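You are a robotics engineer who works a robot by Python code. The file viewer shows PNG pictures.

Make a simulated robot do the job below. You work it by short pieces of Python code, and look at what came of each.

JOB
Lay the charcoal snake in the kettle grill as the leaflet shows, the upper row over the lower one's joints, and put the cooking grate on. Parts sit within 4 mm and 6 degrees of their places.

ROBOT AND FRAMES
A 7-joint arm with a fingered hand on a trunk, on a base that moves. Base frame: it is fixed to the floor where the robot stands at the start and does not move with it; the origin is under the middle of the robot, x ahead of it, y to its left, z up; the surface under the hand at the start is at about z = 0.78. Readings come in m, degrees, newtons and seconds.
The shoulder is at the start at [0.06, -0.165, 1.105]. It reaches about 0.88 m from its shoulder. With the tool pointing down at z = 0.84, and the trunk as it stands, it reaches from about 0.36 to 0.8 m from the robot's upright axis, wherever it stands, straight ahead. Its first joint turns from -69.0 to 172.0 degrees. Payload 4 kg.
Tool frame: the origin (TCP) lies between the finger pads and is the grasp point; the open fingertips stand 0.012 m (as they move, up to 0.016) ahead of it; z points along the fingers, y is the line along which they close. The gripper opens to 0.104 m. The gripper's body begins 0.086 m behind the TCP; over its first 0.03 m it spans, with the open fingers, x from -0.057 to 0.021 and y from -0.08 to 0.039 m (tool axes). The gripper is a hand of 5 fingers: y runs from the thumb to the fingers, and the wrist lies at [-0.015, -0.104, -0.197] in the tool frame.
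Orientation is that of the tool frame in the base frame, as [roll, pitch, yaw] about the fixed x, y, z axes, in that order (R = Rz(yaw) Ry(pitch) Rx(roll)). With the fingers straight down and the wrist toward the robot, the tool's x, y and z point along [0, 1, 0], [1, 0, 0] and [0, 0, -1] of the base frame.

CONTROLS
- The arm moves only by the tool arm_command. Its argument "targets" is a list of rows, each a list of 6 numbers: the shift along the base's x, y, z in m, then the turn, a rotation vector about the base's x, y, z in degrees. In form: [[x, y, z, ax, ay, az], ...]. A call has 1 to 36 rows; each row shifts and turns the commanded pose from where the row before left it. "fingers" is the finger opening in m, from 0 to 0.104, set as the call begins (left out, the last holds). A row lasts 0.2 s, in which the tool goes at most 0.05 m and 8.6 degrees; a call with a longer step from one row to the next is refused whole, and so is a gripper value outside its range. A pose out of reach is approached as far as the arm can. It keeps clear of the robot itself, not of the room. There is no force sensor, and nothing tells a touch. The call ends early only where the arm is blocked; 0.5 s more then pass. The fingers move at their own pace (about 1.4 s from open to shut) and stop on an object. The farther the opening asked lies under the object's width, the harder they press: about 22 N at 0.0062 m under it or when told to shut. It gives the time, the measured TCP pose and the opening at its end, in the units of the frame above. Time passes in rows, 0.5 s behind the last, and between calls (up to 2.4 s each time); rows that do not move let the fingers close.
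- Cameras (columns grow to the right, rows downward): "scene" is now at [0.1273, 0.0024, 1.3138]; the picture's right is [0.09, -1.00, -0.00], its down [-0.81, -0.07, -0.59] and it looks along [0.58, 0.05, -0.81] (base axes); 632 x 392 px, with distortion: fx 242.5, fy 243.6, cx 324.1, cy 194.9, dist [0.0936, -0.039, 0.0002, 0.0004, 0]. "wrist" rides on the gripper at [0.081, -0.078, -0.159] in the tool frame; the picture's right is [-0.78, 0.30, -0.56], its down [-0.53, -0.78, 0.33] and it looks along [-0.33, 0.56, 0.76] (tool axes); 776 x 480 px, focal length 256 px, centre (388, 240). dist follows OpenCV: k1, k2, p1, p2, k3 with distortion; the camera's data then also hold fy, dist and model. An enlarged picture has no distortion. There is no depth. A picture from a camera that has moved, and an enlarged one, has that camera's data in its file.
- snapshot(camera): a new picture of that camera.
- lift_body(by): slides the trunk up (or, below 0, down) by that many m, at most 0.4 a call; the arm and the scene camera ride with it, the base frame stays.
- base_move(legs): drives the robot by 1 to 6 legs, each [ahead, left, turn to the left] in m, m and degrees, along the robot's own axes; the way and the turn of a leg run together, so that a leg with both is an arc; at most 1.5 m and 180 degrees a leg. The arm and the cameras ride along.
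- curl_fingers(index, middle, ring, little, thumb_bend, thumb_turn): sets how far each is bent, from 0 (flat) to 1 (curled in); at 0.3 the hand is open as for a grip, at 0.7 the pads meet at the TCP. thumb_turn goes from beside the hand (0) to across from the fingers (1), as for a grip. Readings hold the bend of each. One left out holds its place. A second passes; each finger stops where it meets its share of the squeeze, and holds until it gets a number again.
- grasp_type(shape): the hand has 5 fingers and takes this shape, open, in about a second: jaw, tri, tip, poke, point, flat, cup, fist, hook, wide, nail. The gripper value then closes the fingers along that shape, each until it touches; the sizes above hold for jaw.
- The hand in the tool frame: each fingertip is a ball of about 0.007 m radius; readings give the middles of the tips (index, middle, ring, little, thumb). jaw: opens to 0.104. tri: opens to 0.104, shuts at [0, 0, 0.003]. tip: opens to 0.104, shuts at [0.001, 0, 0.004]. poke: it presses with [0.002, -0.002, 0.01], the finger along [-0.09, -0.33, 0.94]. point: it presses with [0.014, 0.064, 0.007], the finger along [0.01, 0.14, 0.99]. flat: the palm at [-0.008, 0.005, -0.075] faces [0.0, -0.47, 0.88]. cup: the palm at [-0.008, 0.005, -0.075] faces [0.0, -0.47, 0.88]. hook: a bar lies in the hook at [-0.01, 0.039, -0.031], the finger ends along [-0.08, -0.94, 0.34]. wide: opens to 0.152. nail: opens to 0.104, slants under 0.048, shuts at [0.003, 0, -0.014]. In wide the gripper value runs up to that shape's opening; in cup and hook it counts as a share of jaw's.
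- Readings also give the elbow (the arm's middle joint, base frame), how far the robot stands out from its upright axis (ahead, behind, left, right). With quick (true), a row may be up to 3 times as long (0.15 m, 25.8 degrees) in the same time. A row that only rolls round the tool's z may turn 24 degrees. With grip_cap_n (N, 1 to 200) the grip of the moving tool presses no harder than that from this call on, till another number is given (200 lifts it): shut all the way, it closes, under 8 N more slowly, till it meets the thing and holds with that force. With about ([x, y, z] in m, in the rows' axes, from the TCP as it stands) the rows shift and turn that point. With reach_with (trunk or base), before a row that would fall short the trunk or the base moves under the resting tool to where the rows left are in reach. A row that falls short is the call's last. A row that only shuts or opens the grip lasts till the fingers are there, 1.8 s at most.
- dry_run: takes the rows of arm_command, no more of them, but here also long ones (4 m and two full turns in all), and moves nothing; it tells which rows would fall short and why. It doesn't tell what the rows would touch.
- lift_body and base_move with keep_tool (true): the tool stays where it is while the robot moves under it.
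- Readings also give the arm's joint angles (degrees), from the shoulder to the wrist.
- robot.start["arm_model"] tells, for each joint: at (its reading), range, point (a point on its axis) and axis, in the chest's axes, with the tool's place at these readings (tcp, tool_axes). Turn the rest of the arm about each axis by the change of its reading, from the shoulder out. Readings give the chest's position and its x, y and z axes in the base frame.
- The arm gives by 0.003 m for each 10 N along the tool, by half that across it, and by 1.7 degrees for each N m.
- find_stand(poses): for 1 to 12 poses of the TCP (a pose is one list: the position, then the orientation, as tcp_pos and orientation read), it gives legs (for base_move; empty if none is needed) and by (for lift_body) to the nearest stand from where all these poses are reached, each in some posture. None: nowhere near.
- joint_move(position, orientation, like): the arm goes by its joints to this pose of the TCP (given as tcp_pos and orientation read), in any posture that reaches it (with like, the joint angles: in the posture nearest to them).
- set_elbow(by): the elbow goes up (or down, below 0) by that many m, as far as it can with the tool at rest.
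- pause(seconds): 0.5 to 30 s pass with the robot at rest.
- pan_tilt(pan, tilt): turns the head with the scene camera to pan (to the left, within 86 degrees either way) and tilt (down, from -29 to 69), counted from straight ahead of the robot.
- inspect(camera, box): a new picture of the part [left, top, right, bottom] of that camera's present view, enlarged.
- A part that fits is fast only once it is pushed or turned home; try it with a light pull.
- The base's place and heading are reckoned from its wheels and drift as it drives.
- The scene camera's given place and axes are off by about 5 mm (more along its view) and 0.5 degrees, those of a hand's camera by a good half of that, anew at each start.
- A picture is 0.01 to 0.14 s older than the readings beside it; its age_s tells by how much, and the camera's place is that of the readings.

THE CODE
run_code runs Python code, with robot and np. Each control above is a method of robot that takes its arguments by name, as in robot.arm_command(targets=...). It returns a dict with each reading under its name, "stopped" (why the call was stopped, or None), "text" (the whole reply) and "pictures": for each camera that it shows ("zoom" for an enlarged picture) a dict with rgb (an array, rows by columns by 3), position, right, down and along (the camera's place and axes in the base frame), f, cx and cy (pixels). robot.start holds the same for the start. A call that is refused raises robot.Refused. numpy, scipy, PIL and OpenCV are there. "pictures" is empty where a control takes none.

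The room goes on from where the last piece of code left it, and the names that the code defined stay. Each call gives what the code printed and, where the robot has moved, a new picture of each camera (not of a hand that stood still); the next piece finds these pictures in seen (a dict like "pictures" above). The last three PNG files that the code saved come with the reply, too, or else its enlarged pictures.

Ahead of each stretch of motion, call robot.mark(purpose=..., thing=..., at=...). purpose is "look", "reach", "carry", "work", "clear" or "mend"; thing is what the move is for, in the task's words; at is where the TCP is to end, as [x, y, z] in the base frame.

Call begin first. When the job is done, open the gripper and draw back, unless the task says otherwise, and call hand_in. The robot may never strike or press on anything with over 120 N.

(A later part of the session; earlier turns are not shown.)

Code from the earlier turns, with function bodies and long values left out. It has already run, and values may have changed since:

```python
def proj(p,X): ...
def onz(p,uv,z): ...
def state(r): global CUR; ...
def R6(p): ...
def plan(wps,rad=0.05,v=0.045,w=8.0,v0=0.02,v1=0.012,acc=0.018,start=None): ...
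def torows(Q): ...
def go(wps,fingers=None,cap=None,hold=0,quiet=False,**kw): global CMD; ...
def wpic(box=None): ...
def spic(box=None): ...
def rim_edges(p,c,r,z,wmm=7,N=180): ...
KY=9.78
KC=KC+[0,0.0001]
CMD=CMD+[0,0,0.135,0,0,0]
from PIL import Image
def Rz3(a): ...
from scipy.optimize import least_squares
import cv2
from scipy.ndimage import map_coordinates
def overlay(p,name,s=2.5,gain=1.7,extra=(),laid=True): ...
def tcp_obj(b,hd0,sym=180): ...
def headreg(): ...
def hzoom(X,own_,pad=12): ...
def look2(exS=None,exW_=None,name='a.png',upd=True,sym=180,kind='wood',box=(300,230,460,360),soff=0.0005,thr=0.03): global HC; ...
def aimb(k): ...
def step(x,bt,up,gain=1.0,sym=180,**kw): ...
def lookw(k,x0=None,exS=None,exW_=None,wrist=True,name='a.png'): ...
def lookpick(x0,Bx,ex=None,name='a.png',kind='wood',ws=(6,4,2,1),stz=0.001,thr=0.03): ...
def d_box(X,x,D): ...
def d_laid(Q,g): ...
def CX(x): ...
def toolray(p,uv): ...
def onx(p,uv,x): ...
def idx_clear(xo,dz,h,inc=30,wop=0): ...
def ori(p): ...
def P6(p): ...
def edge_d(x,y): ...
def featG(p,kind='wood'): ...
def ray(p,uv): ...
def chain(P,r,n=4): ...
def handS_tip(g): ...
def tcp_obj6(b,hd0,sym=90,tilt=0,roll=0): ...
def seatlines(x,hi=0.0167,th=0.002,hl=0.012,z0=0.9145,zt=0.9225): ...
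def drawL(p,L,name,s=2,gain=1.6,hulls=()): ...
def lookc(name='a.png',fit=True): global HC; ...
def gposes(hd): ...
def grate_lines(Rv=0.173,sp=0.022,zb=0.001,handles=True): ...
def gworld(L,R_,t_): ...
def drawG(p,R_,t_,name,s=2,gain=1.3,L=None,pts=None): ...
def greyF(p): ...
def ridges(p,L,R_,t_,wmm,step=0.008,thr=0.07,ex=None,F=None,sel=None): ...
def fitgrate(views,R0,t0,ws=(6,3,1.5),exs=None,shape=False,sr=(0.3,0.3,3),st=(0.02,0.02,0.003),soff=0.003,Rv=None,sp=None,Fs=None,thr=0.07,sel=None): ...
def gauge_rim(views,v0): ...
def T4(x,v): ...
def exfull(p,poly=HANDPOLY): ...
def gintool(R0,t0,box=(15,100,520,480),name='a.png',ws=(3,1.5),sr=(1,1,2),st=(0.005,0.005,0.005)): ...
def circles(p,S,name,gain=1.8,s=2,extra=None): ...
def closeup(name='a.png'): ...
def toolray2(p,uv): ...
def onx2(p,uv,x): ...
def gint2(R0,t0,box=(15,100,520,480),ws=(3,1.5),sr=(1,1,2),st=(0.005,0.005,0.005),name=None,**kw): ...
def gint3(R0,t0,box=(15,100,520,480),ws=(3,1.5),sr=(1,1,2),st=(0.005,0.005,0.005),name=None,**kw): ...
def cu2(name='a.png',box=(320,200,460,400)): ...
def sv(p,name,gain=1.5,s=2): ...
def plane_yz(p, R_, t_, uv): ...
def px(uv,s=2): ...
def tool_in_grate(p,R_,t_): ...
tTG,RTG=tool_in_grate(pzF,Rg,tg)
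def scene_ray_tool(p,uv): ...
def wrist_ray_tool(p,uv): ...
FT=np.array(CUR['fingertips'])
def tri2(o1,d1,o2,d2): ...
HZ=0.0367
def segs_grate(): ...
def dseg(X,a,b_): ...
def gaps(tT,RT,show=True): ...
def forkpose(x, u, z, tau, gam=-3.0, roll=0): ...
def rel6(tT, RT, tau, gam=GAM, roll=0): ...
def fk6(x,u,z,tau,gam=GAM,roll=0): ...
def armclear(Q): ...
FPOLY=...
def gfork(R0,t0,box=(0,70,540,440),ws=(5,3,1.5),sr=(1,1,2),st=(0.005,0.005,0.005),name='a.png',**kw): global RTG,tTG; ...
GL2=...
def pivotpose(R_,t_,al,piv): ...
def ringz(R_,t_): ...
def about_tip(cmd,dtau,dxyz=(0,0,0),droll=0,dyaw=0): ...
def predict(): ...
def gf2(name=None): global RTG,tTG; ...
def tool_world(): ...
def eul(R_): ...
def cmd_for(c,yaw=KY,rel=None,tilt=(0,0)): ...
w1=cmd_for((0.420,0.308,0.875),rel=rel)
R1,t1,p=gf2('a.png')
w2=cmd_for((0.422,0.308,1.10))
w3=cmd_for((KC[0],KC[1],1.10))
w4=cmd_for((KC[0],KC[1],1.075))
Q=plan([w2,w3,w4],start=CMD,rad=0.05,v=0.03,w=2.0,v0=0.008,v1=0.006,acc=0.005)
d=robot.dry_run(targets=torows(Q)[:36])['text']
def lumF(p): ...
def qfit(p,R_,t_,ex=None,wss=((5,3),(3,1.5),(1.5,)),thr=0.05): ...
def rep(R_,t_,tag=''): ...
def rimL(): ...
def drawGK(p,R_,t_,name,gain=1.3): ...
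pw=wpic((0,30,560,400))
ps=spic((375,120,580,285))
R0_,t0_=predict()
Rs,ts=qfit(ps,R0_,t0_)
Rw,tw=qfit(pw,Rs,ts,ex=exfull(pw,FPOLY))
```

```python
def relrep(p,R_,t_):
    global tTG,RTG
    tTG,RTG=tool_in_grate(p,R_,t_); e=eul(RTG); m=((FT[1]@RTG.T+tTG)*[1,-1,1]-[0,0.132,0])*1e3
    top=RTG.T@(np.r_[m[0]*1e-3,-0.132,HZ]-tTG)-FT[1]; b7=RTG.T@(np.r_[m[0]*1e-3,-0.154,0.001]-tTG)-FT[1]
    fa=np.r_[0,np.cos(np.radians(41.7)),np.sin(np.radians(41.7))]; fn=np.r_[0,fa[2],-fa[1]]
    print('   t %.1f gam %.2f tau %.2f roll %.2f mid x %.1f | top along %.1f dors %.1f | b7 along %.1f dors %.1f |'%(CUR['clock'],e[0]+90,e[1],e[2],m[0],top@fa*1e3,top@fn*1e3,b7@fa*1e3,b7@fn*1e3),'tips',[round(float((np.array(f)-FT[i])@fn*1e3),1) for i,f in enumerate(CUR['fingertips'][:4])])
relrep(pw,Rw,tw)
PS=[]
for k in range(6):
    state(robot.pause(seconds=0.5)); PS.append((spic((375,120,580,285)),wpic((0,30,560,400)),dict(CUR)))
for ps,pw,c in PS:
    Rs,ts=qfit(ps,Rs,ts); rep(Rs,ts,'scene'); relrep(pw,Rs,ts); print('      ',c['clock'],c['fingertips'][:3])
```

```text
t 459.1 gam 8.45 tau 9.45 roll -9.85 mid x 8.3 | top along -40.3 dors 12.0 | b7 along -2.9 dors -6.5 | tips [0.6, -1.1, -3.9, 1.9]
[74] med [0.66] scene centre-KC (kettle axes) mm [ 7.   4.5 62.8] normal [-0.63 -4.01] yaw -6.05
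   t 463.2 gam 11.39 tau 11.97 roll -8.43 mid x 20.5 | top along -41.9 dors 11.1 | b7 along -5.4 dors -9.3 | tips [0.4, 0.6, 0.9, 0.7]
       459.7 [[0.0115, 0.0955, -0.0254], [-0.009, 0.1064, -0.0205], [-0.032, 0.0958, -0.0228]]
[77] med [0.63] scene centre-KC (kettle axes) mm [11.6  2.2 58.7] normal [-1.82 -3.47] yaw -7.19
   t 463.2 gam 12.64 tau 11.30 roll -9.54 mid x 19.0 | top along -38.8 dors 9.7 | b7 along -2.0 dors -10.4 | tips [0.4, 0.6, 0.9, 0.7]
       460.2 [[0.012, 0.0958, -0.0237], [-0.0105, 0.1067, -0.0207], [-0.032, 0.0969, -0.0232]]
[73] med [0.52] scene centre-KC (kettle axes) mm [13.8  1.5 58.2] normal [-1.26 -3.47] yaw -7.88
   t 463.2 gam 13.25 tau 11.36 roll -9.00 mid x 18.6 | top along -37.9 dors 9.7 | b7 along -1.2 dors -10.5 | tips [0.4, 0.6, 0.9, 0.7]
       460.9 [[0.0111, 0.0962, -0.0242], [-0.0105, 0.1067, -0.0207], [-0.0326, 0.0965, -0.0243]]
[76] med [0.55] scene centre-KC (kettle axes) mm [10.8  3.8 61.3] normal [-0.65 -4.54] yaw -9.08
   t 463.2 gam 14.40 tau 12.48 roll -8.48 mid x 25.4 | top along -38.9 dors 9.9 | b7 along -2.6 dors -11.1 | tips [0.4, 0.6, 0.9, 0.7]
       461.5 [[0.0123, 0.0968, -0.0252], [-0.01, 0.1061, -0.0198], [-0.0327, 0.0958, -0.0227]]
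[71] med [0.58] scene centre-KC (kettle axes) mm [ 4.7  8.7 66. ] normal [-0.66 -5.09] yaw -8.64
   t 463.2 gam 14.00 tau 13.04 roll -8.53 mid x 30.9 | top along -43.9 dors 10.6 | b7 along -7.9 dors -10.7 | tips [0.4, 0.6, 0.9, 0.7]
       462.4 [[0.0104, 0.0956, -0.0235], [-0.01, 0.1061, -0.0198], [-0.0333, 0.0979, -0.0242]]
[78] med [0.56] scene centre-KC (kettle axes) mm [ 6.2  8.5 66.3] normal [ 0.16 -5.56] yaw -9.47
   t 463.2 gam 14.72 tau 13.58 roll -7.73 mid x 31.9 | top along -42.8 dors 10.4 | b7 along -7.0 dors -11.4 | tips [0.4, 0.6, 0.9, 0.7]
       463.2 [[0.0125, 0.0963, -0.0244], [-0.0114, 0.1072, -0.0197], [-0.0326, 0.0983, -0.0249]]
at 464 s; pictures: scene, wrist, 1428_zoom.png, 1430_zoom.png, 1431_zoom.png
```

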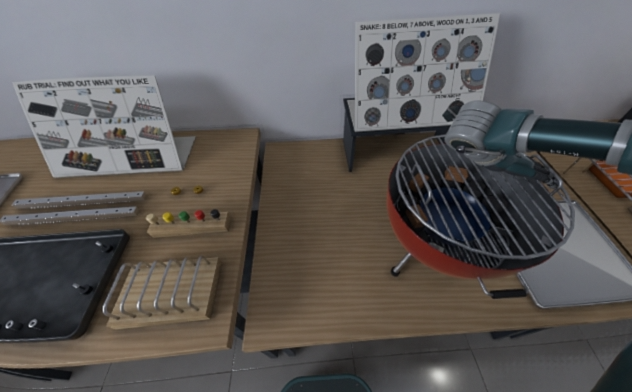

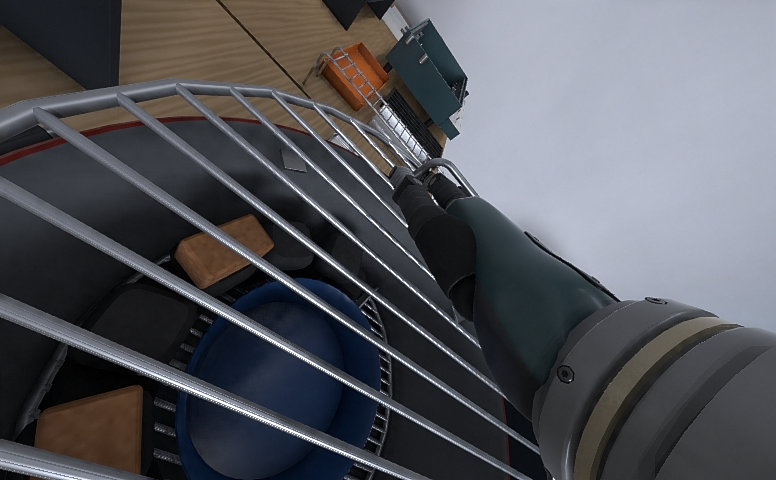

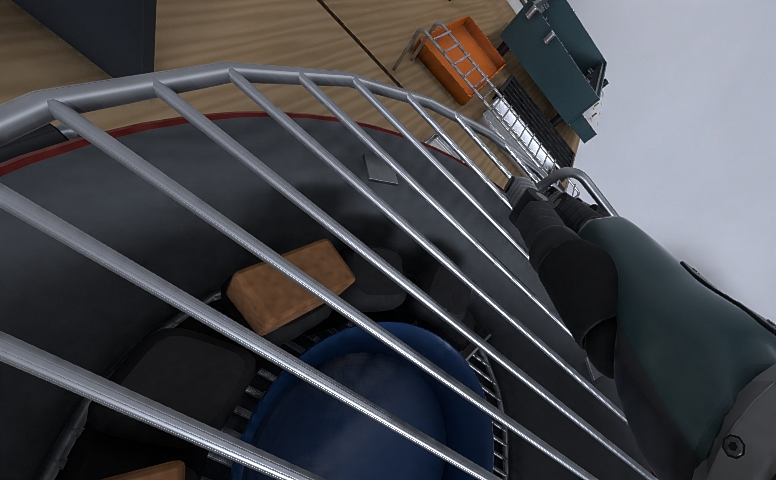

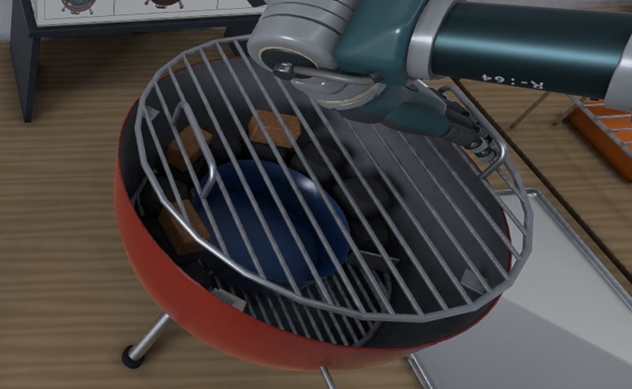

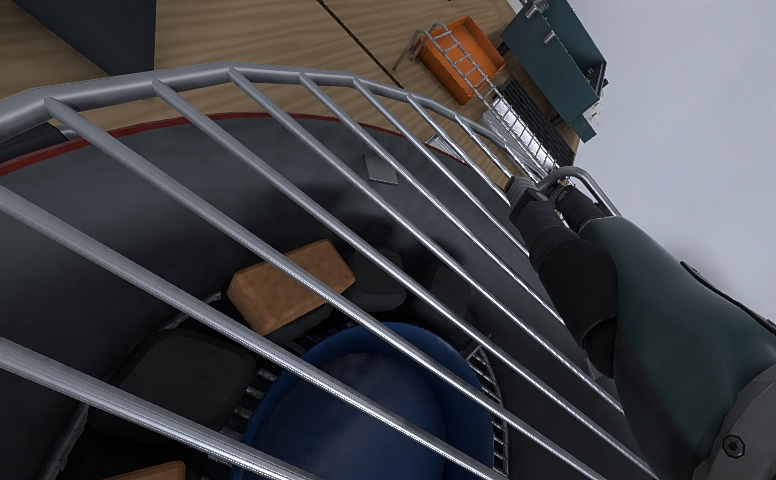

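```python
import io,contextlib
def poseFrom(gam,tau,roll,TWx,mx=0.0094):
    RT=R6([0,0,0,-90+gam,tau,roll]); fa=np.r_[0,np.cos(np.radians(41.7)),np.sin(np.radians(41.7))]; fn=np.r_[0,fa[2],-fa[1]]
    top_t=FT[1]-0.0406*fa+0.0125*fn; tT=np.r_[mx+0.0,-0.132,HZ]-RT@top_t
    tT[0]+=mx-(RT@FT[1]+tT)[0]
    R_=TWx[1]@RT.T; return R_,TWx[0]-R_@tT
def score(p,R_,t_,ex=None):
    F=cv2.GaussianBlur(lumF(p),(0,0),1.0); F=F-cv2.GaussianBlur(F,(0,0),5)
    X=np.concatenate([a+np.linspace(0.1,0.9,6 if i<24 else 20)[:,None]*(b_-a) for i,(a,b_,r_) in enumerate(GL2[:39])])@R_.T+t_
    u=proj(p,X); return map_coordinates(F,[u[:,1],u[:,0]],order=1,mode='nearest').mean()
def mfit(ps,TWx):
    F=cv2.GaussianBlur(lumF(ps),(0,0),1.2); F=F-cv2.GaussianBlur(F,(0,0),5)
    X0=np.concatenate([a+np.linspace(0.1,0.9,8 if i<24 else 12)[:,None]*(b_-a) for i,(a,b_,r_) in enumerate(GL2[:39])]); best=[]
    for gam in np.arange(-2,11,0.5):
        for tau in np.arange(6,13,0.75):
            for dr in (-2,-1,0,1,2):
                roll=-3.3-0.78*gam+dr
                R_,t_=poseFrom(gam,tau,roll,TWx); u=proj(ps,X0@R_.T+t_); best.append((map_coordinates(F,[u[:,1],u[:,0]],order=1,mode='nearest').mean(),gam,tau,roll))
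    s=max(best); return qfit(ps,*poseFrom(*s[1:],TWx),wss=((4,3),(3,1.5),(1.5,)))
TW=tool_world()
for ps,pw,c in PS:
    Rs,ts=mfit(ps,TW); rep(Rs,ts,'scene %.1f'%c['clock']); relrep(pw,Rs,ts)
Rw,tw=qfit(pw,Rs,ts,ex=exfull(pw,FPOLY)); rep(Rw,tw,'wrist'); relrep(pw,Rw,tw)
drawGK(pw,Rw,tw,'a.png'); drawGK(ps,Rs,ts,'b.png')
```

```text
[403] med [0.1] scene 459.7 centre-KC (kettle axes) mm [-3.  -2.1 53.8] normal [0.74 0.22] yaw 2.03
   t 463.2 gam 3.04 tau 7.87 roll -6.66 mid x 7.5 | top along -40.3 dors 12.5 | b7 along -2.2 dors -4.8 | tips [0.4, 0.6, 0.9, 0.7]
[404] med [0.1] scene 460.2 centre-KC (kettle axes) mm [ 0.2 -1.3 54.6] normal [-0.48 -0.48] yaw 0.75
   t 463.2 gam 4.46 tau 8.45 roll -7.89 mid x 8.0 | top along -40.0 dors 11.8 | b7 along -2.2 dors -5.9 | tips [0.4, 0.6, 0.9, 0.7]
[406] med [0.11] scene 460.9 centre-KC (kettle axes) mm [ 0.8 -1.5 54.8] normal [-0.23 -0.44] yaw 0.46
   t 463.2 gam 4.70 tau 8.43 roll -7.68 mid x 8.2 | top along -40.0 dors 12.3 | b7 along -2.2 dors -5.5 | tips [0.4, 0.6, 0.9, 0.7]
[396] med [0.11] scene 461.5 centre-KC (kettle axes) mm [ 1.4 -1.2 55.4] normal [-0.35 -0.84] yaw 0.16
   t 463.2 gam 5.02 tau 8.82 roll -7.83 mid x 8.4 | top along -39.8 dors 12.0 | b7 along -2.1 dors -6.0 | tips [0.4, 0.6, 0.9, 0.7]
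[400] med [0.1] scene 462.4 centre-KC (kettle axes) mm [-0.4 -1.3 53. ] normal [ 0.22 -0.08] yaw 0.75
   t 463.2 gam 4.37 tau 8.12 roll -7.18 mid x 8.5 | top along -39.9 dors 11.2 | b7 along -1.9 dors -6.4 | tips [0.4, 0.6, 0.9, 0.7]
[401] med [0.11] scene 463.2 centre-KC (kettle axes) mm [ 0.8 -1.4 55.1] normal [-0.29 -0.57] yaw 0.38
   t 463.2 gam 4.80 tau 8.56 roll -7.73 mid x 8.4 | top along -40.1 dors 12.3 | b7 along -2.3 dors -5.6 | tips [0.4, 0.6, 0.9, 0.7]
[163] med [0.08] wrist centre-KC (kettle axes) mm [ 0.2 -1.9 54.4] normal [-0.19  0.35] yaw 0.98
   t 463.2 gam 4.17 tau 7.65 roll -7.54 mid x 7.4 | top along -40.9 dors 13.3 | b7 along -2.8 dors -3.9 | tips [0.4, 0.6, 0.9, 0.7]
at 464 s; pictures: a.png, b.png
```

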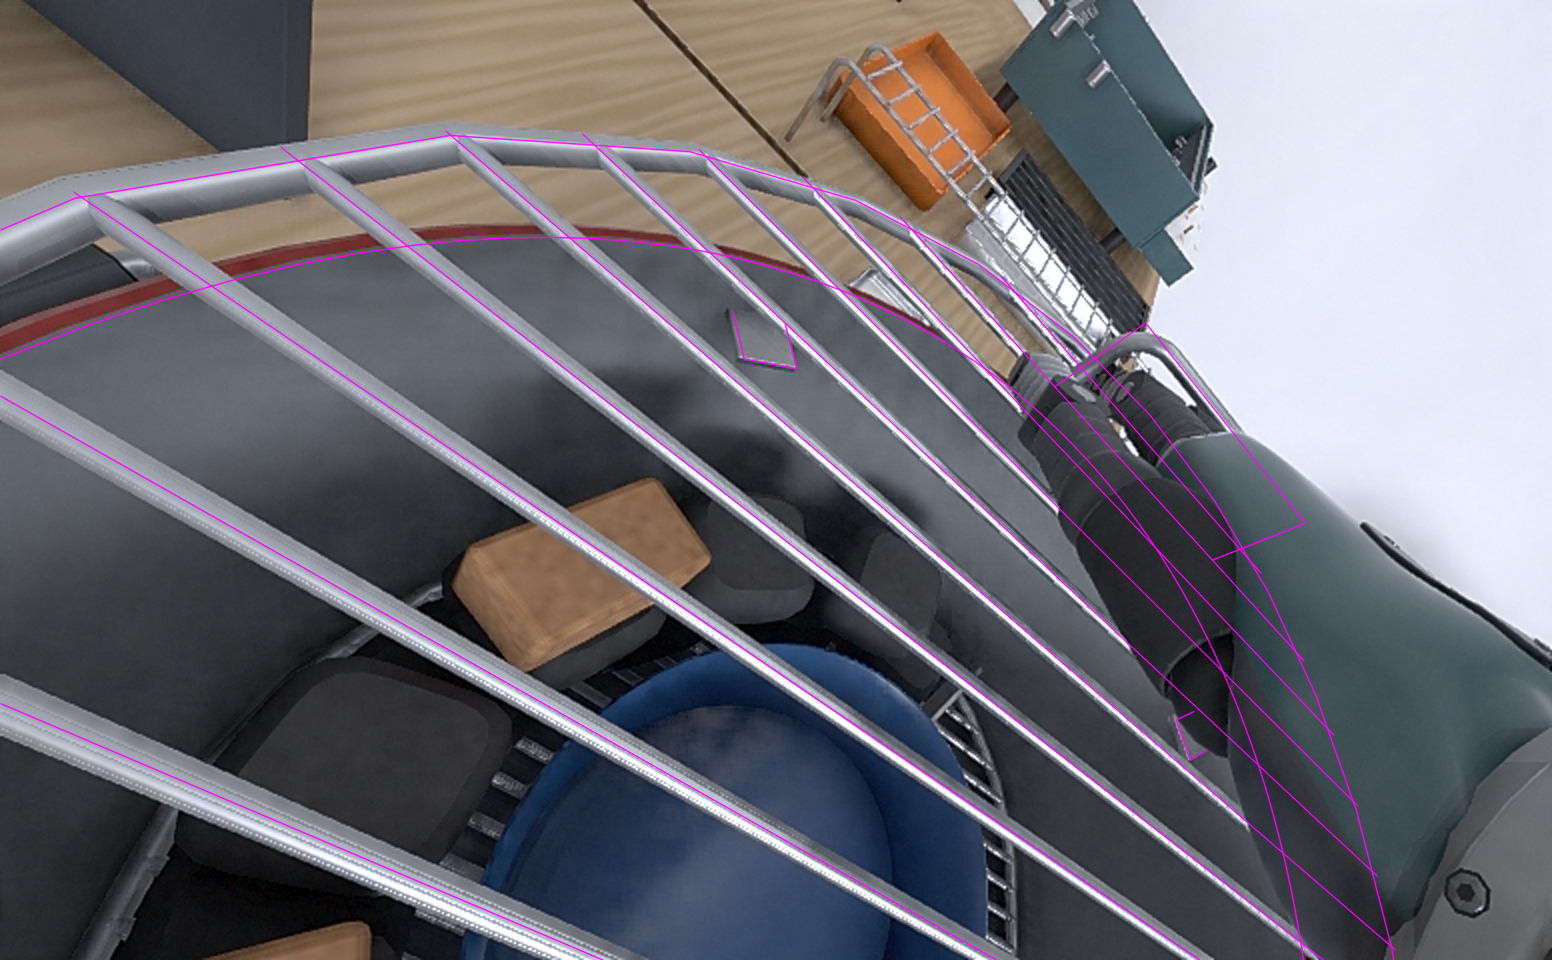

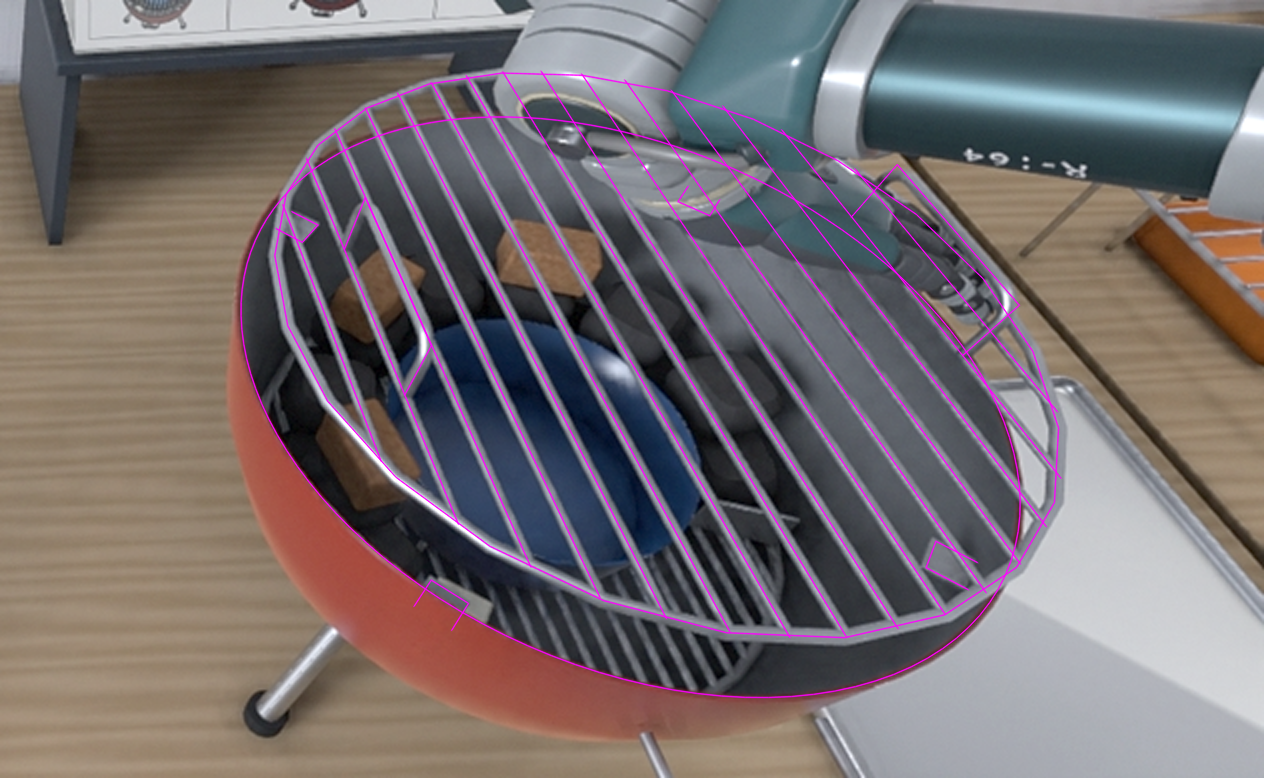

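```python
t=CMD.copy(); t[:3]+=Rz3(KY)@np.r_[-0.0005,0.0014,0]; wa=t.copy(); wa[2]-=0.02; t[2]-=0.0555
robot.mark(purpose='carry',thing='cooking grate',at=[float(v) for v in t[:3]])
r=go([wa,t],rad=0.01,v=0.007,v0=0.005,v1=0.003,acc=0.002,hold=2)
print(r['fingertips'])
TW=tool_world(); ps=spic((375,120,580,285)); pw=wpic((0,30,560,400))
Rs,ts=qfit(ps,Rz3(KY+0.5),np.r_[KC[0],KC[1],1.020]); rep(Rs,ts,'scene'); relrep(pw,Rs,ts)
Rw,tw=qfit(pw,Rs,ts,ex=exfull(pw,FPOLY)); rep(Rw,tw,'wrist'); relrep(pw,Rw,tw)
drawGK(pw,Rw,tw,'a.png'); drawGK(ps,Rs,ts,'b.png'); sv(ps,'c.png')
```

```text
at [  0.5329  -0.1276   0.9902 -75.2236   8.2304  -7.4774] err mm [-0.5 -0.1 -5.3] [-0.   1.  -0.2] gap 0.0001 q [99.1, 58.2, -125.0, 98.7, -122.4, 95.2, -52.7] elb [0.2969, -0.1875, 1.3183] t 466.5
[[0.0117, 0.0958, -0.0248], [-0.0116, 0.1071, -0.0211], [-0.0311, 0.0974, -0.023], [-0.0546, 0.0754, -0.0373], [0.0394, 0.056, -0.0471]]
[402] med [0.12] scene centre-KC (kettle axes) mm [ 3.2  0.1 -1. ] normal [ 0.09 -0.13] yaw -0.52
   t 466.5 gam 5.68 tau 8.41 roll -7.45 mid x 8.2 | top along -40.2 dors 13.4 | b7 along -2.3 dors -4.4 | tips [0.4, 1.6, -1.1, 1.7]
[165] med [0.05] wrist centre-KC (kettle axes) mm [ 0.9  0.2 -0.8] normal [-0.14  0.08] yaw -0.28
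   t 466.5 gam 5.46 tau 8.17 roll -7.67 mid x 9.8 | top along -40.8 dors 13.8 | b7 along -2.9 dors -3.8 | tips [0.4, 1.6, -1.1, 1.7]
at 466 s; pictures: scene, wrist, a.png, b.png, c.png
```

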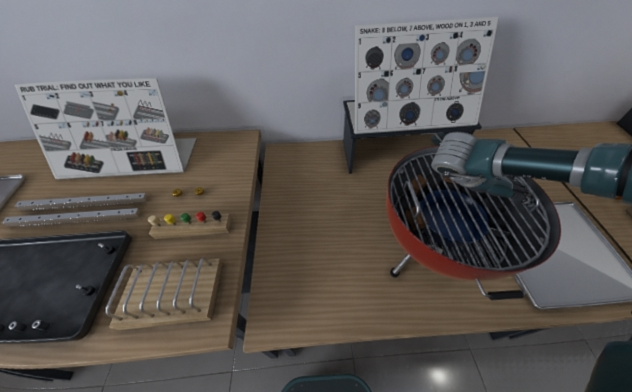

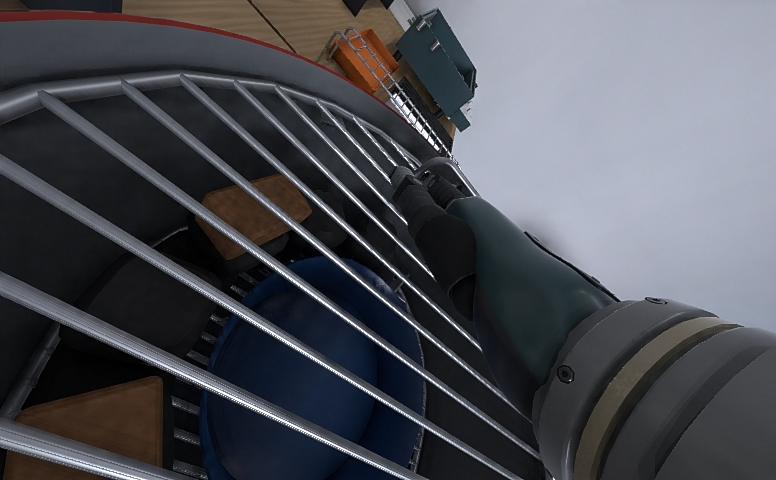

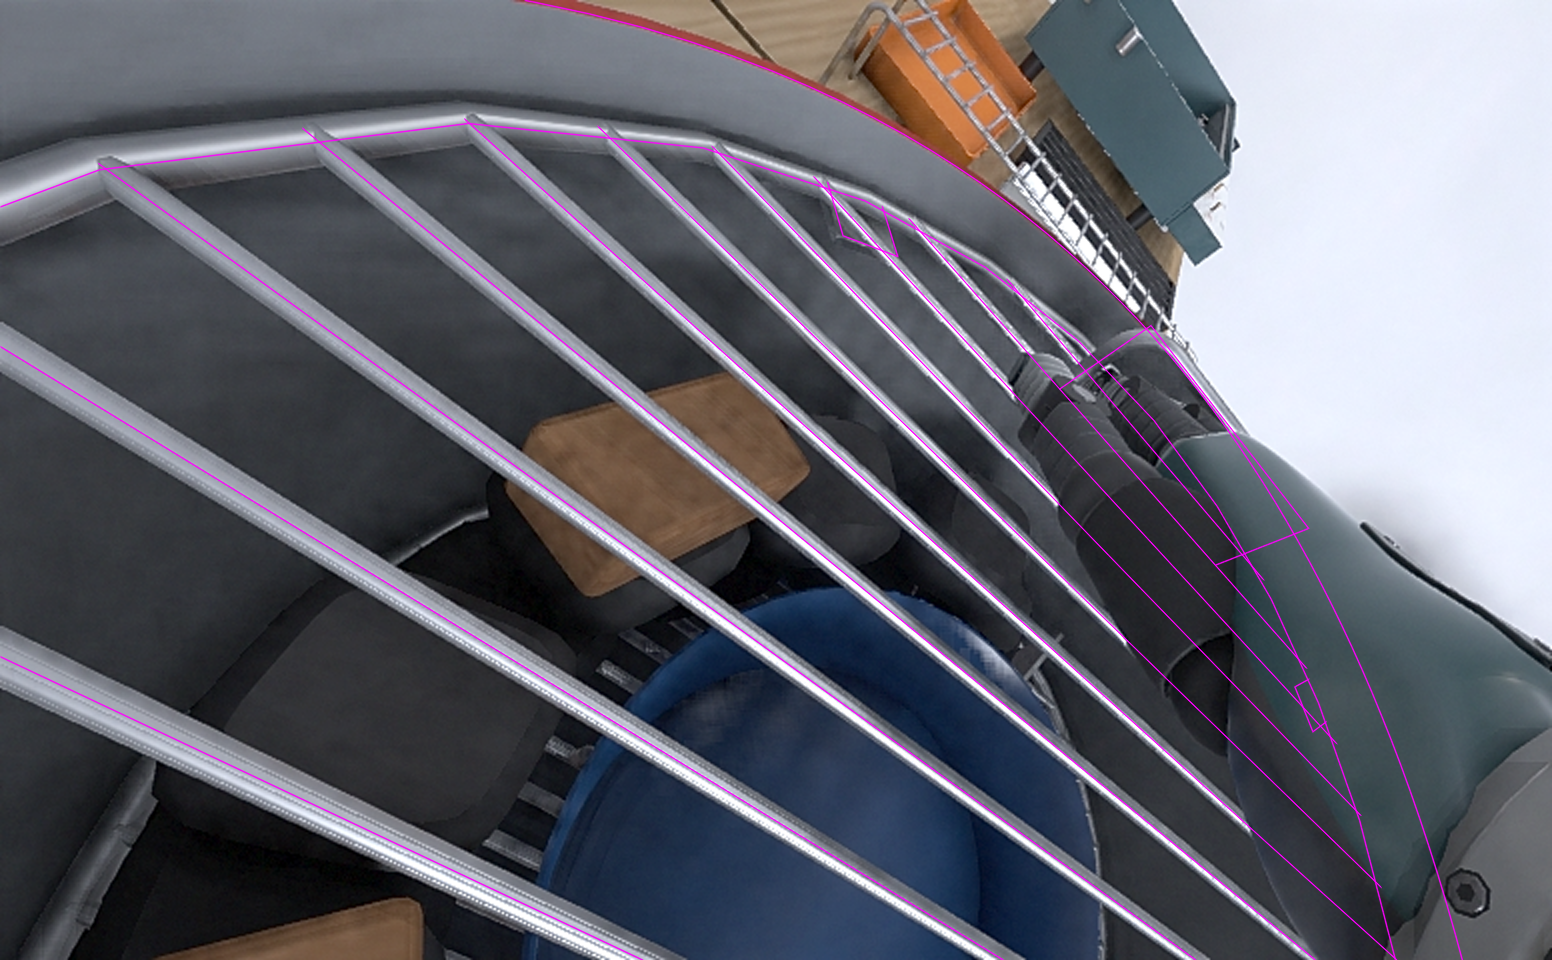

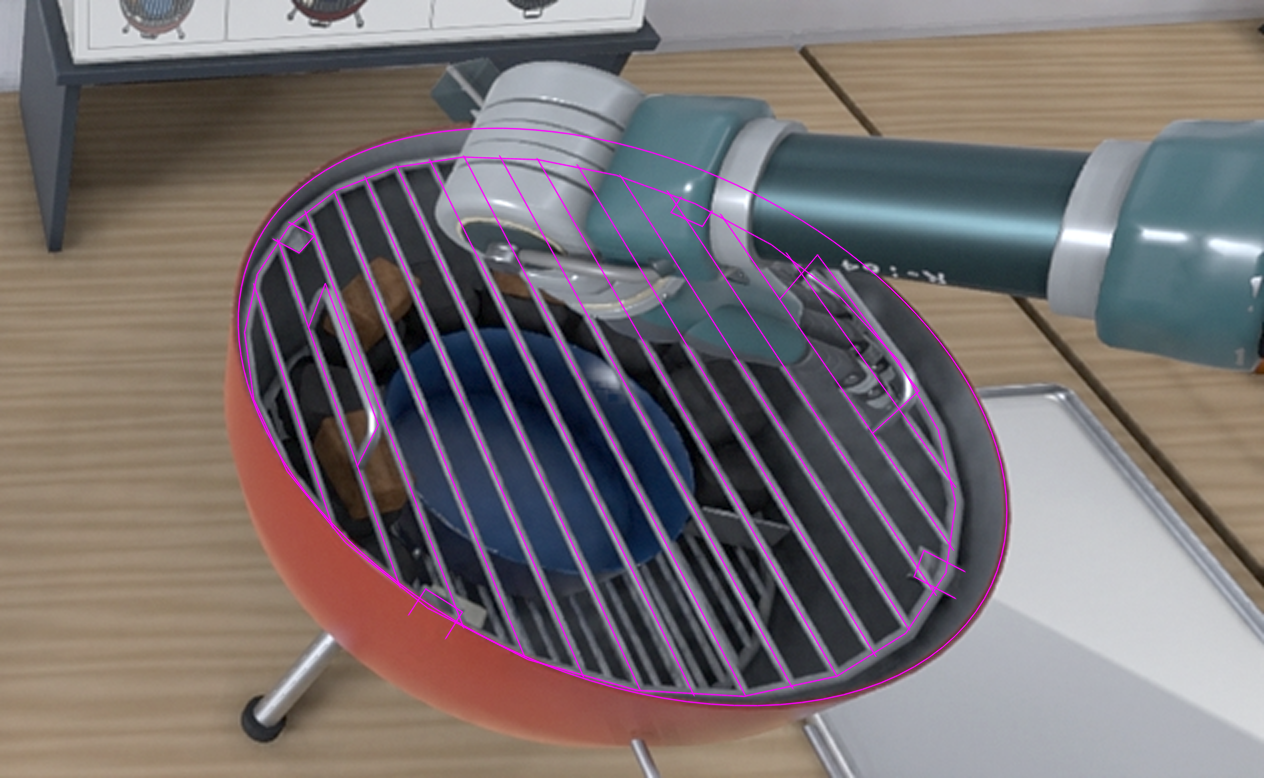

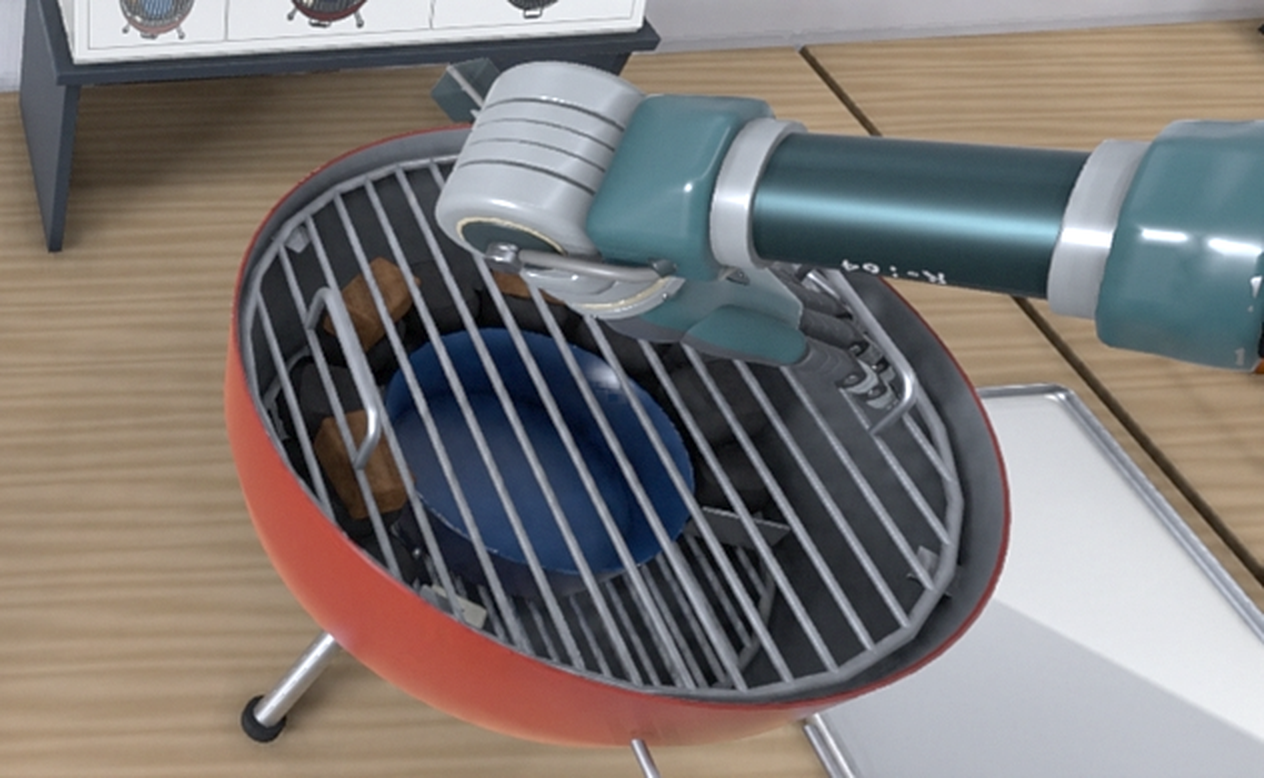

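```python
def rimfit(p,freez=True):
    c=np.r_[KC[0],KC[1],1.0374]
    for wm in (5,3,2):
        E=rim_edges(p,c[:2],0.1807,c[2],wmm=wm)
        def f(u):
            Y=onz(p,E,u[2]); e=(np.linalg.norm(Y[:,:2]-u[:2],axis=1)-0.1807)*1e3/0.5
            return np.r_[np.sign(e)*np.sqrt(np.log1p(e*e)),(u[2]-1.0374)*1e3/(2 if freez else 0.01)]
        c=least_squares(f,c,x_scale=1e-3).x
    Y=onz(p,E,c[2]); an=np.degrees(np.arctan2(*(Y[:,:2]-c[:2]).T[::-1]))
    print('rim n',len(E),'med %.2f'%np.median(abs(np.linalg.norm(Y[:,:2]-c[:2],axis=1)-0.1807)*1e3),'angles',np.histogram(an,np.arange(-180,181,45))[0],'centre-KC',np.round(Rz3(KY).T@(c-np.r_[KC[0],KC[1],1.0374])*1e3,1)); return c
cs=rimfit(ps); print('scene: grate - rim',np.round(Rz3(KY).T@(ts-cs+[0,0,0.0174])*1e3,1))
pwf=wpic(); cw=rimfit(pwf,False); print('wrist: grate - rim',np.round(Rz3(KY).T@(tw-cw+[0,0,0.0174])*1e3,1))
```

```text
rim n 142 med 0.15 angles [22 22 12  0 18 23 22 23] centre-KC [ 1.5 -0.4 -1.3]
scene: grate - rim [1.7 0.5 0.3]
rim n 35 med 0.20 angles [ 0  0  8 22  5  0  0  0] centre-KC [-0.1  0.8 -0. ]
wrist: grate - rim [ 1.  -0.6 -0.8]
at 466 s; pictures: none, as the robot has not moved
```

```python
relrep(pw,Rw,tw); TW=tool_world()
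fa=np.r_[0,np.cos(np.radians(41.7)),np.sin(np.radians(41.7))]; fn=np.r_[0,fa[2],-fa[1]]
def relpose(al,do,gam,tau,roll,mx=0.0095):
    RT=R6([0,0,0,-90+gam,tau,roll]); tT=np.r_[mx,-0.132,HZ]-RT@(FT[1]+al*1e-3*fa+do*1e-3*fn); tT[0]+=mx-(RT@(FT[1]-0.02*fa)+tT)[0]; return tT,RT
keys=[(-39.5,14.6,1.5,16.5,-3.5),(-20,16.5,0.5,17.5,-2.5),(6,18,0,17,-1.5),(22,12,0,14,0)]
k0=np.array((-40.8,13.8,5.46,8.17,-7.67)); K_=np.array([k0]+keys)
for i in range(4):
    for s in (0,0.33,0.67):
        k=K_[i]+s*(K_[i+1]-K_[i]); g=gaps(*relpose(*k),show=False); print(np.round(k,1),{n:round(float(v),1) for n,v in g.items() if v<4.5})
gy=np.degrees(np.arctan2(Rw[1,0],Rw[0,0]))
def relcmd(k):
    t=cmd_for(tw,yaw=gy,rel=relpose(*k)); t[2]-=0.0028; t[4]+=0.6; return t
WP=[relcmd(k) for k in keys]
upw=WP[-1].copy(); upw[2]+=0.07; upw[1]+=0.008; upw[4]=8
fin=np.r_[0.43,-0.15,1.19,-80.3,0,0]
Q=plan(WP,start=CMD,rad=0.005,v=0.008,w=2.0,v0=0.004,v1=0.008,acc=0.003); print(len(Q)-1,np.round(np.array(WP),4))
print(robot.dry_run(targets=torows(np.array([CMD]+WP+[upw,fin])))['text'])
```

```text
t 466.5 gam 5.46 tau 8.17 roll -7.67 mid x 9.8 | top along -40.8 dors 13.8 | b7 along -2.9 dors -3.8 | tips [0.4, 1.6, -1.1, 1.7]
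[-40.8  13.8   5.5   8.2  -7.7] {'i-b7': 0.3, 'i-b6': 1.3, 'i-post': 4.2, 'm-ring': 3.7, 'm-b7': -4.3, 'm-top': 3.3, 'r-b7': 0.2, 'r-top': 1.8, 'l-post': 0.6}
[-40.4  14.1   4.2  10.9  -6.3] {'i-b7': -0.5, 'i-b6': 2.6, 'i-post': 3.9, 'm-ring': 3.1, 'm-b7': -3.0, 'm-top': 3.6, 'r-b7': 0.3, 'r-top': 2.8, 'l-post': 1.0}
[-39.9  14.3   2.8  13.8  -4.9] {'i-b7': -0.9, 'i-b6': 3.8, 'i-post': 3.7, 'm-ring': 2.7, 'm-b7': -1.5, 'm-top': 4.0, 'r-b7': 0.4, 'r-top': 3.8, 'l-post': 1.3}
[-39.5  14.6   1.5  16.5  -3.5] {'i-b7': -0.8, 'i-post': 3.5, 'm-ring': 2.6, 'm-b7': -0.2, 'm-top': 4.2, 'r-b7': 0.6, 'l-post': 1.7}
[-33.1  15.2   1.2  16.8  -3.2] {'i-b6': 4.3, 'i-post': 3.7, 'm-b7': -0.4}
[-26.4  15.9   0.8  17.2  -2.8] {'i-b6': 3.6, 'i-post': 4.3, 'm-b7': 2.7}
[-20.   16.5   0.5  17.5  -2.5] {}
[-11.4  17.    0.3  17.3  -2.2] {}
[-2.6 17.5  0.2 17.2 -1.8] {}
[ 6.  18.   0.  17.  -1.5] {}
[11.3 16.   0.  16.  -1. ] {}
[16.7 14.   0.  15.  -0.5] {}
15 [[  0.5428  -0.1352   0.9827 -79.1294  16.0455  -3.2817]
 [  0.5419  -0.118    0.9879 -80.1294  17.0455  -2.2817]
 [  0.5391  -0.0933   0.9983 -80.6294  16.5455  -1.2817]
 [  0.5376  -0.0787   1.0171 -80.6294  13.5455   0.2183]]
every row is in reach
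fingertips at the last pose, as now bent (base frame): [[0.457, -0.241, 1.211], [0.436, -0.256, 1.209], [0.414, -0.25, 1.21], [0.388, -0.233, 1.224], [0.478, -0.197, 1.234]]
at 466 s; pictures: scene, wrist
```

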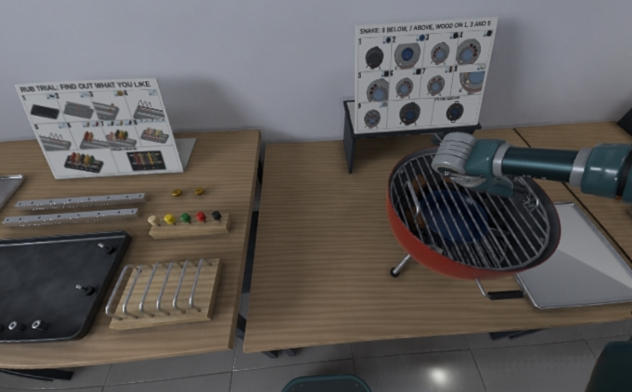

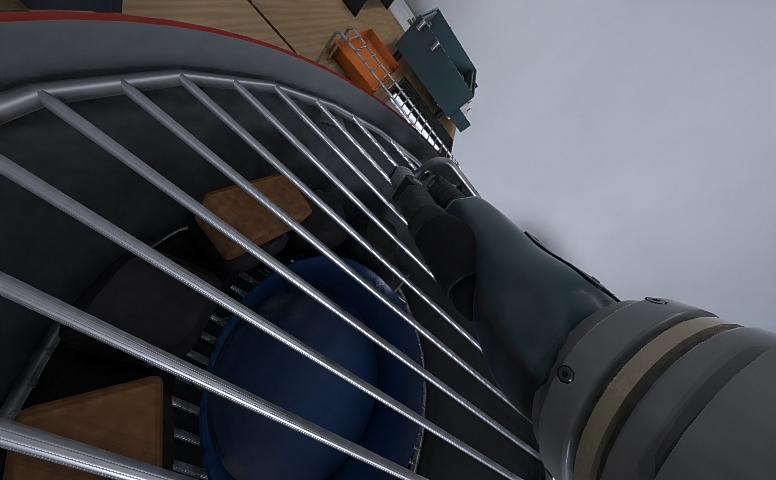

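```python
keys=[(-38,13.9,1.5,17,-3.5),(-20,15.2,0.5,17.5,-2.5),(6,17,0,17,-1.5),(22,11,0,14,0)]
WP=[relcmd(k) for k in keys]
upw=WP[-1].copy(); upw[2]+=0.05; upw[1]+=0.006; upw[4]=9
robot.mark(purpose='clear',thing='cooking grate',at=[0.43,-0.15,1.19])
r=go(WP+[upw],rad=0.006,v=0.010,w=2.2,v0=0.004,v1=0.012,acc=0.003)
ps=spic((375,120,580,285)); pw=wpic((0,30,560,480))
Rs,ts=qfit(ps,Rs,ts); rep(Rs,ts,'scene'); cs=rimfit(ps); print('scene: grate - rim',np.round(Rz3(KY).T@(ts-cs+[0,0,0.0174])*1e3,1))
Rw,tw=qfit(pw,Rw,tw,ex=exfull(pw,FPOLY)); rep(Rw,tw,'wrist'); cw=rimfit(pw); print('wrist: grate - rim',np.round(Rz3(KY).T@(tw-cw+[0,0,0.0174])*1e3,1))
drawGK(pw,Rw,tw,'a.png'); sv(ps,'b.png')
```

```text
at [  0.5355  -0.0739   1.0652 -80.6328   9.2999   0.2027] err mm [-2.2 -0.7 -2.8] [-0.   0.3 -0. ] gap 0.0959 q [104.0, 56.1, -118.4, 105.6, -118.7, 106.2, -43.4] elb [0.3053, -0.1783, 1.3425] t 471.1
[475] med [0.1] scene centre-KC (kettle axes) mm [ 2.8  1.7 -1.1] normal [ 0.01 -0.09] yaw -0.30
rim n 134 med 0.14 angles [22 23 11  0 10 22 23 23] centre-KC [ 1.5 -0.4 -1.3]
scene: grate - rim [1.3 2.1 0.2]
[384] med [0.06] wrist centre-KC (kettle axes) mm [1.3 1.  0.5] normal [-0.16  0.14] yaw -0.20
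rim n 70 med 0.08 angles [ 0  0 11 23 22  5  0  9] centre-KC [ 1.3 -2.1 -0. ]
wrist: grate - rim [-0.1  3.1  0.5]
at 471 s; pictures: scene, wrist, a.png, b.png
```

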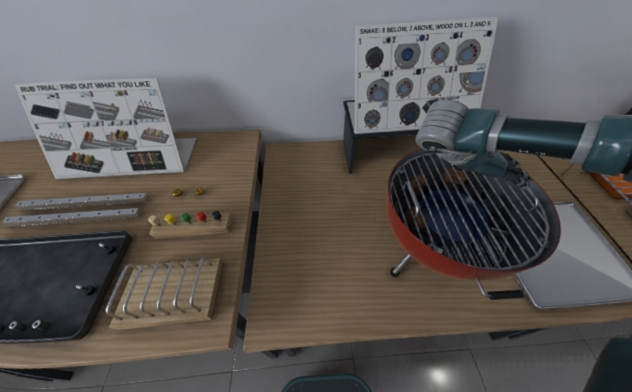

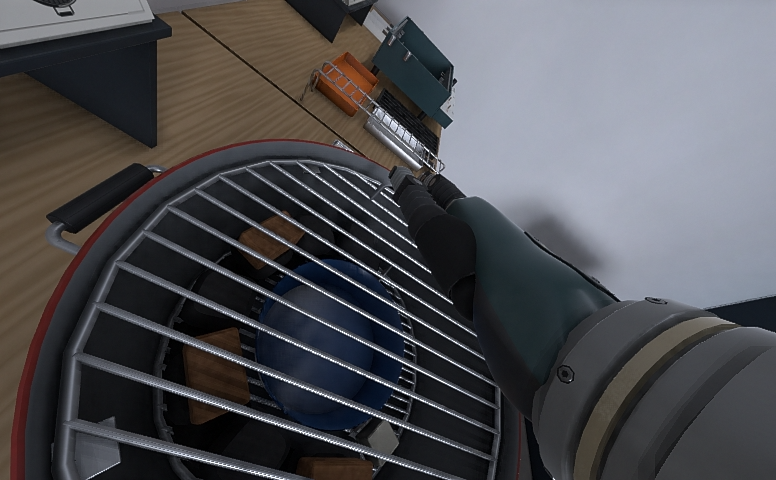

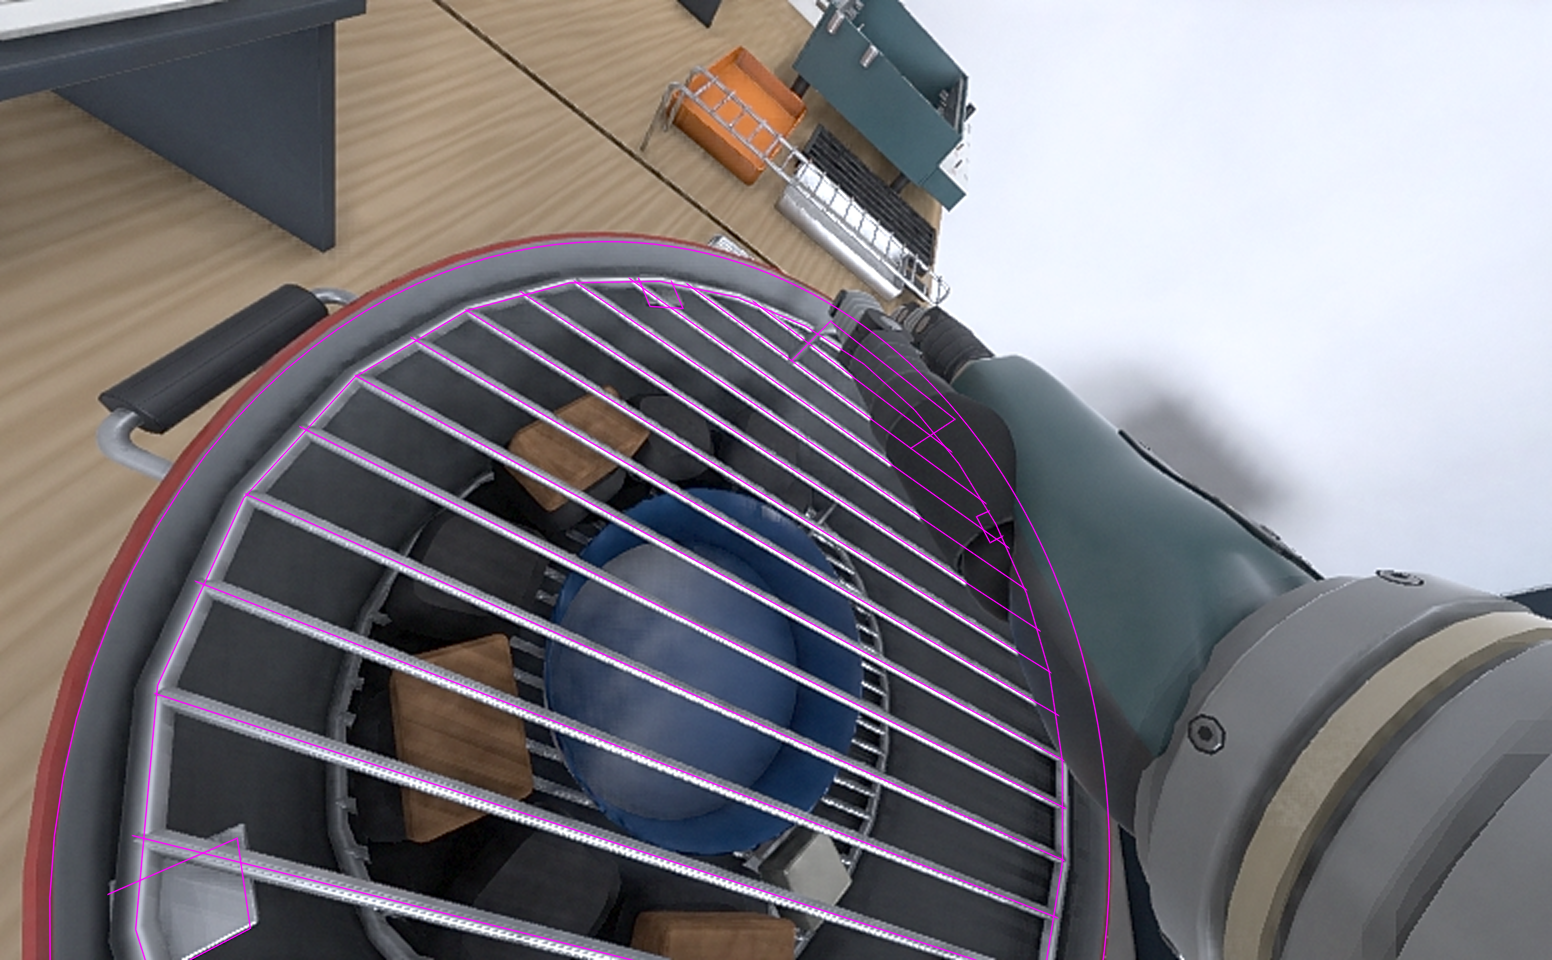

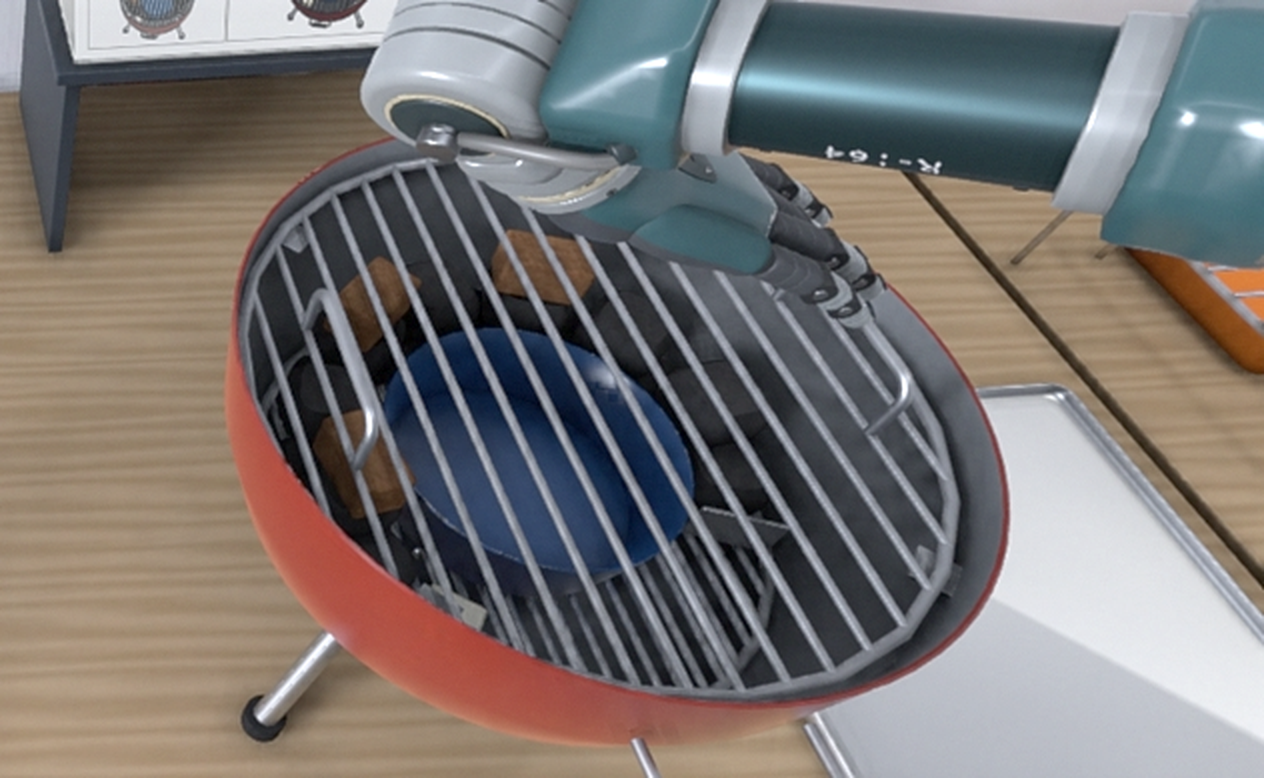

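```python
def tabview(cam,k,half=22):
    pf=wpic() if cam=='w' else spic(); X=Rz3(KY+k)@np.r_[0.168,0,0]+np.r_[KC[0],KC[1],1.018]; u=proj(pf,X)[0]; H_,W_=pf['rgb'].shape[:2]
    hw=half*1.6; x0=int(np.clip(u[0]-hw,0,W_-2*hw)); y0=int(np.clip(u[1]-half,0,H_-2*half)); box=(x0,y0,int(x0+2*hw),int(y0+2*half))
    return wpic(box) if cam=='w' else spic(box)
def ortho(p,k,z=1.017,n=500,ppm=10):
    g=(np.arange(n)-n/2)/ppm*1e-3; Rr,Tt=np.meshgrid(0.168+g,g); X=np.c_[Rr.ravel(),-Tt.ravel(),0*Rr.ravel()]@Rz3(KY+k).T+np.r_[KC[0],KC[1],z]
    u=proj(p,X).astype(np.float32); im=cv2.remap(p['rgb'],u[:,0].reshape(n,n),u[:,1].reshape(n,n),cv2.INTER_CUBIC)
    im=np.clip(255*(im/255.*1.8)**0.8,0,255).astype(np.uint8)
    for r_ in range(150,190,5): x=int(n/2+(r_-168)*ppm); cv2.line(im,(x,0),(x,12),(255,255,0),1); cv2.putText(im,str(r_),(x-12,25),0,0.4,(255,255,0))
    return im
TV={('w',45):tabview('w',45,55),('w',-45):tabview('w',-45,22),('s',-135):tabview('s',-135,14),('s',45):tabview('s',45,14),('s',135):tabview('s',135,14)}
ims=[ortho(p,k) for (c,k),p in TV.items()]; ims.append(np.zeros_like(ims[0]))
Image.fromarray(np.vstack([np.hstack(ims[:3]),np.hstack(ims[3:])])).save('a.png')
# joint fit, several zooms
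for box in ((0,120,540,480),(0,100,600,480)):
    p=wpic(box); R_,t_=qfit(p,Rw,tw,ex=exfull(p,FPOLY),wss=((3,1.5),(1.5,))); rep(R_,t_,'wrist'); c=rimfit(p); print('   grate - rim',np.round(Rz3(KY).T@(t_-c+[0,0,0.0174])*1e3,1))
```

```text
[384] med [0.06] wrist centre-KC (kettle axes) mm [1.2 1.  0.6] normal [-0.09  0.17] yaw -0.21
rim n 70 med 0.08 angles [ 0  0 11 22 23  5  0  9] centre-KC [ 1.2 -2.1  0.2]
   grate - rim [0.1 3.1 0.4]
[386] med [0.06] wrist centre-KC (kettle axes) mm [1.2 1.  0.5] normal [-0.1   0.19] yaw -0.20
rim n 70 med 0.08 angles [ 0  0 11 23 22  5  0  9] centre-KC [ 1.2 -2.   0.1]
   grate - rim [0.  3.1 0.4]
at 471 s; pictures: a.png
```

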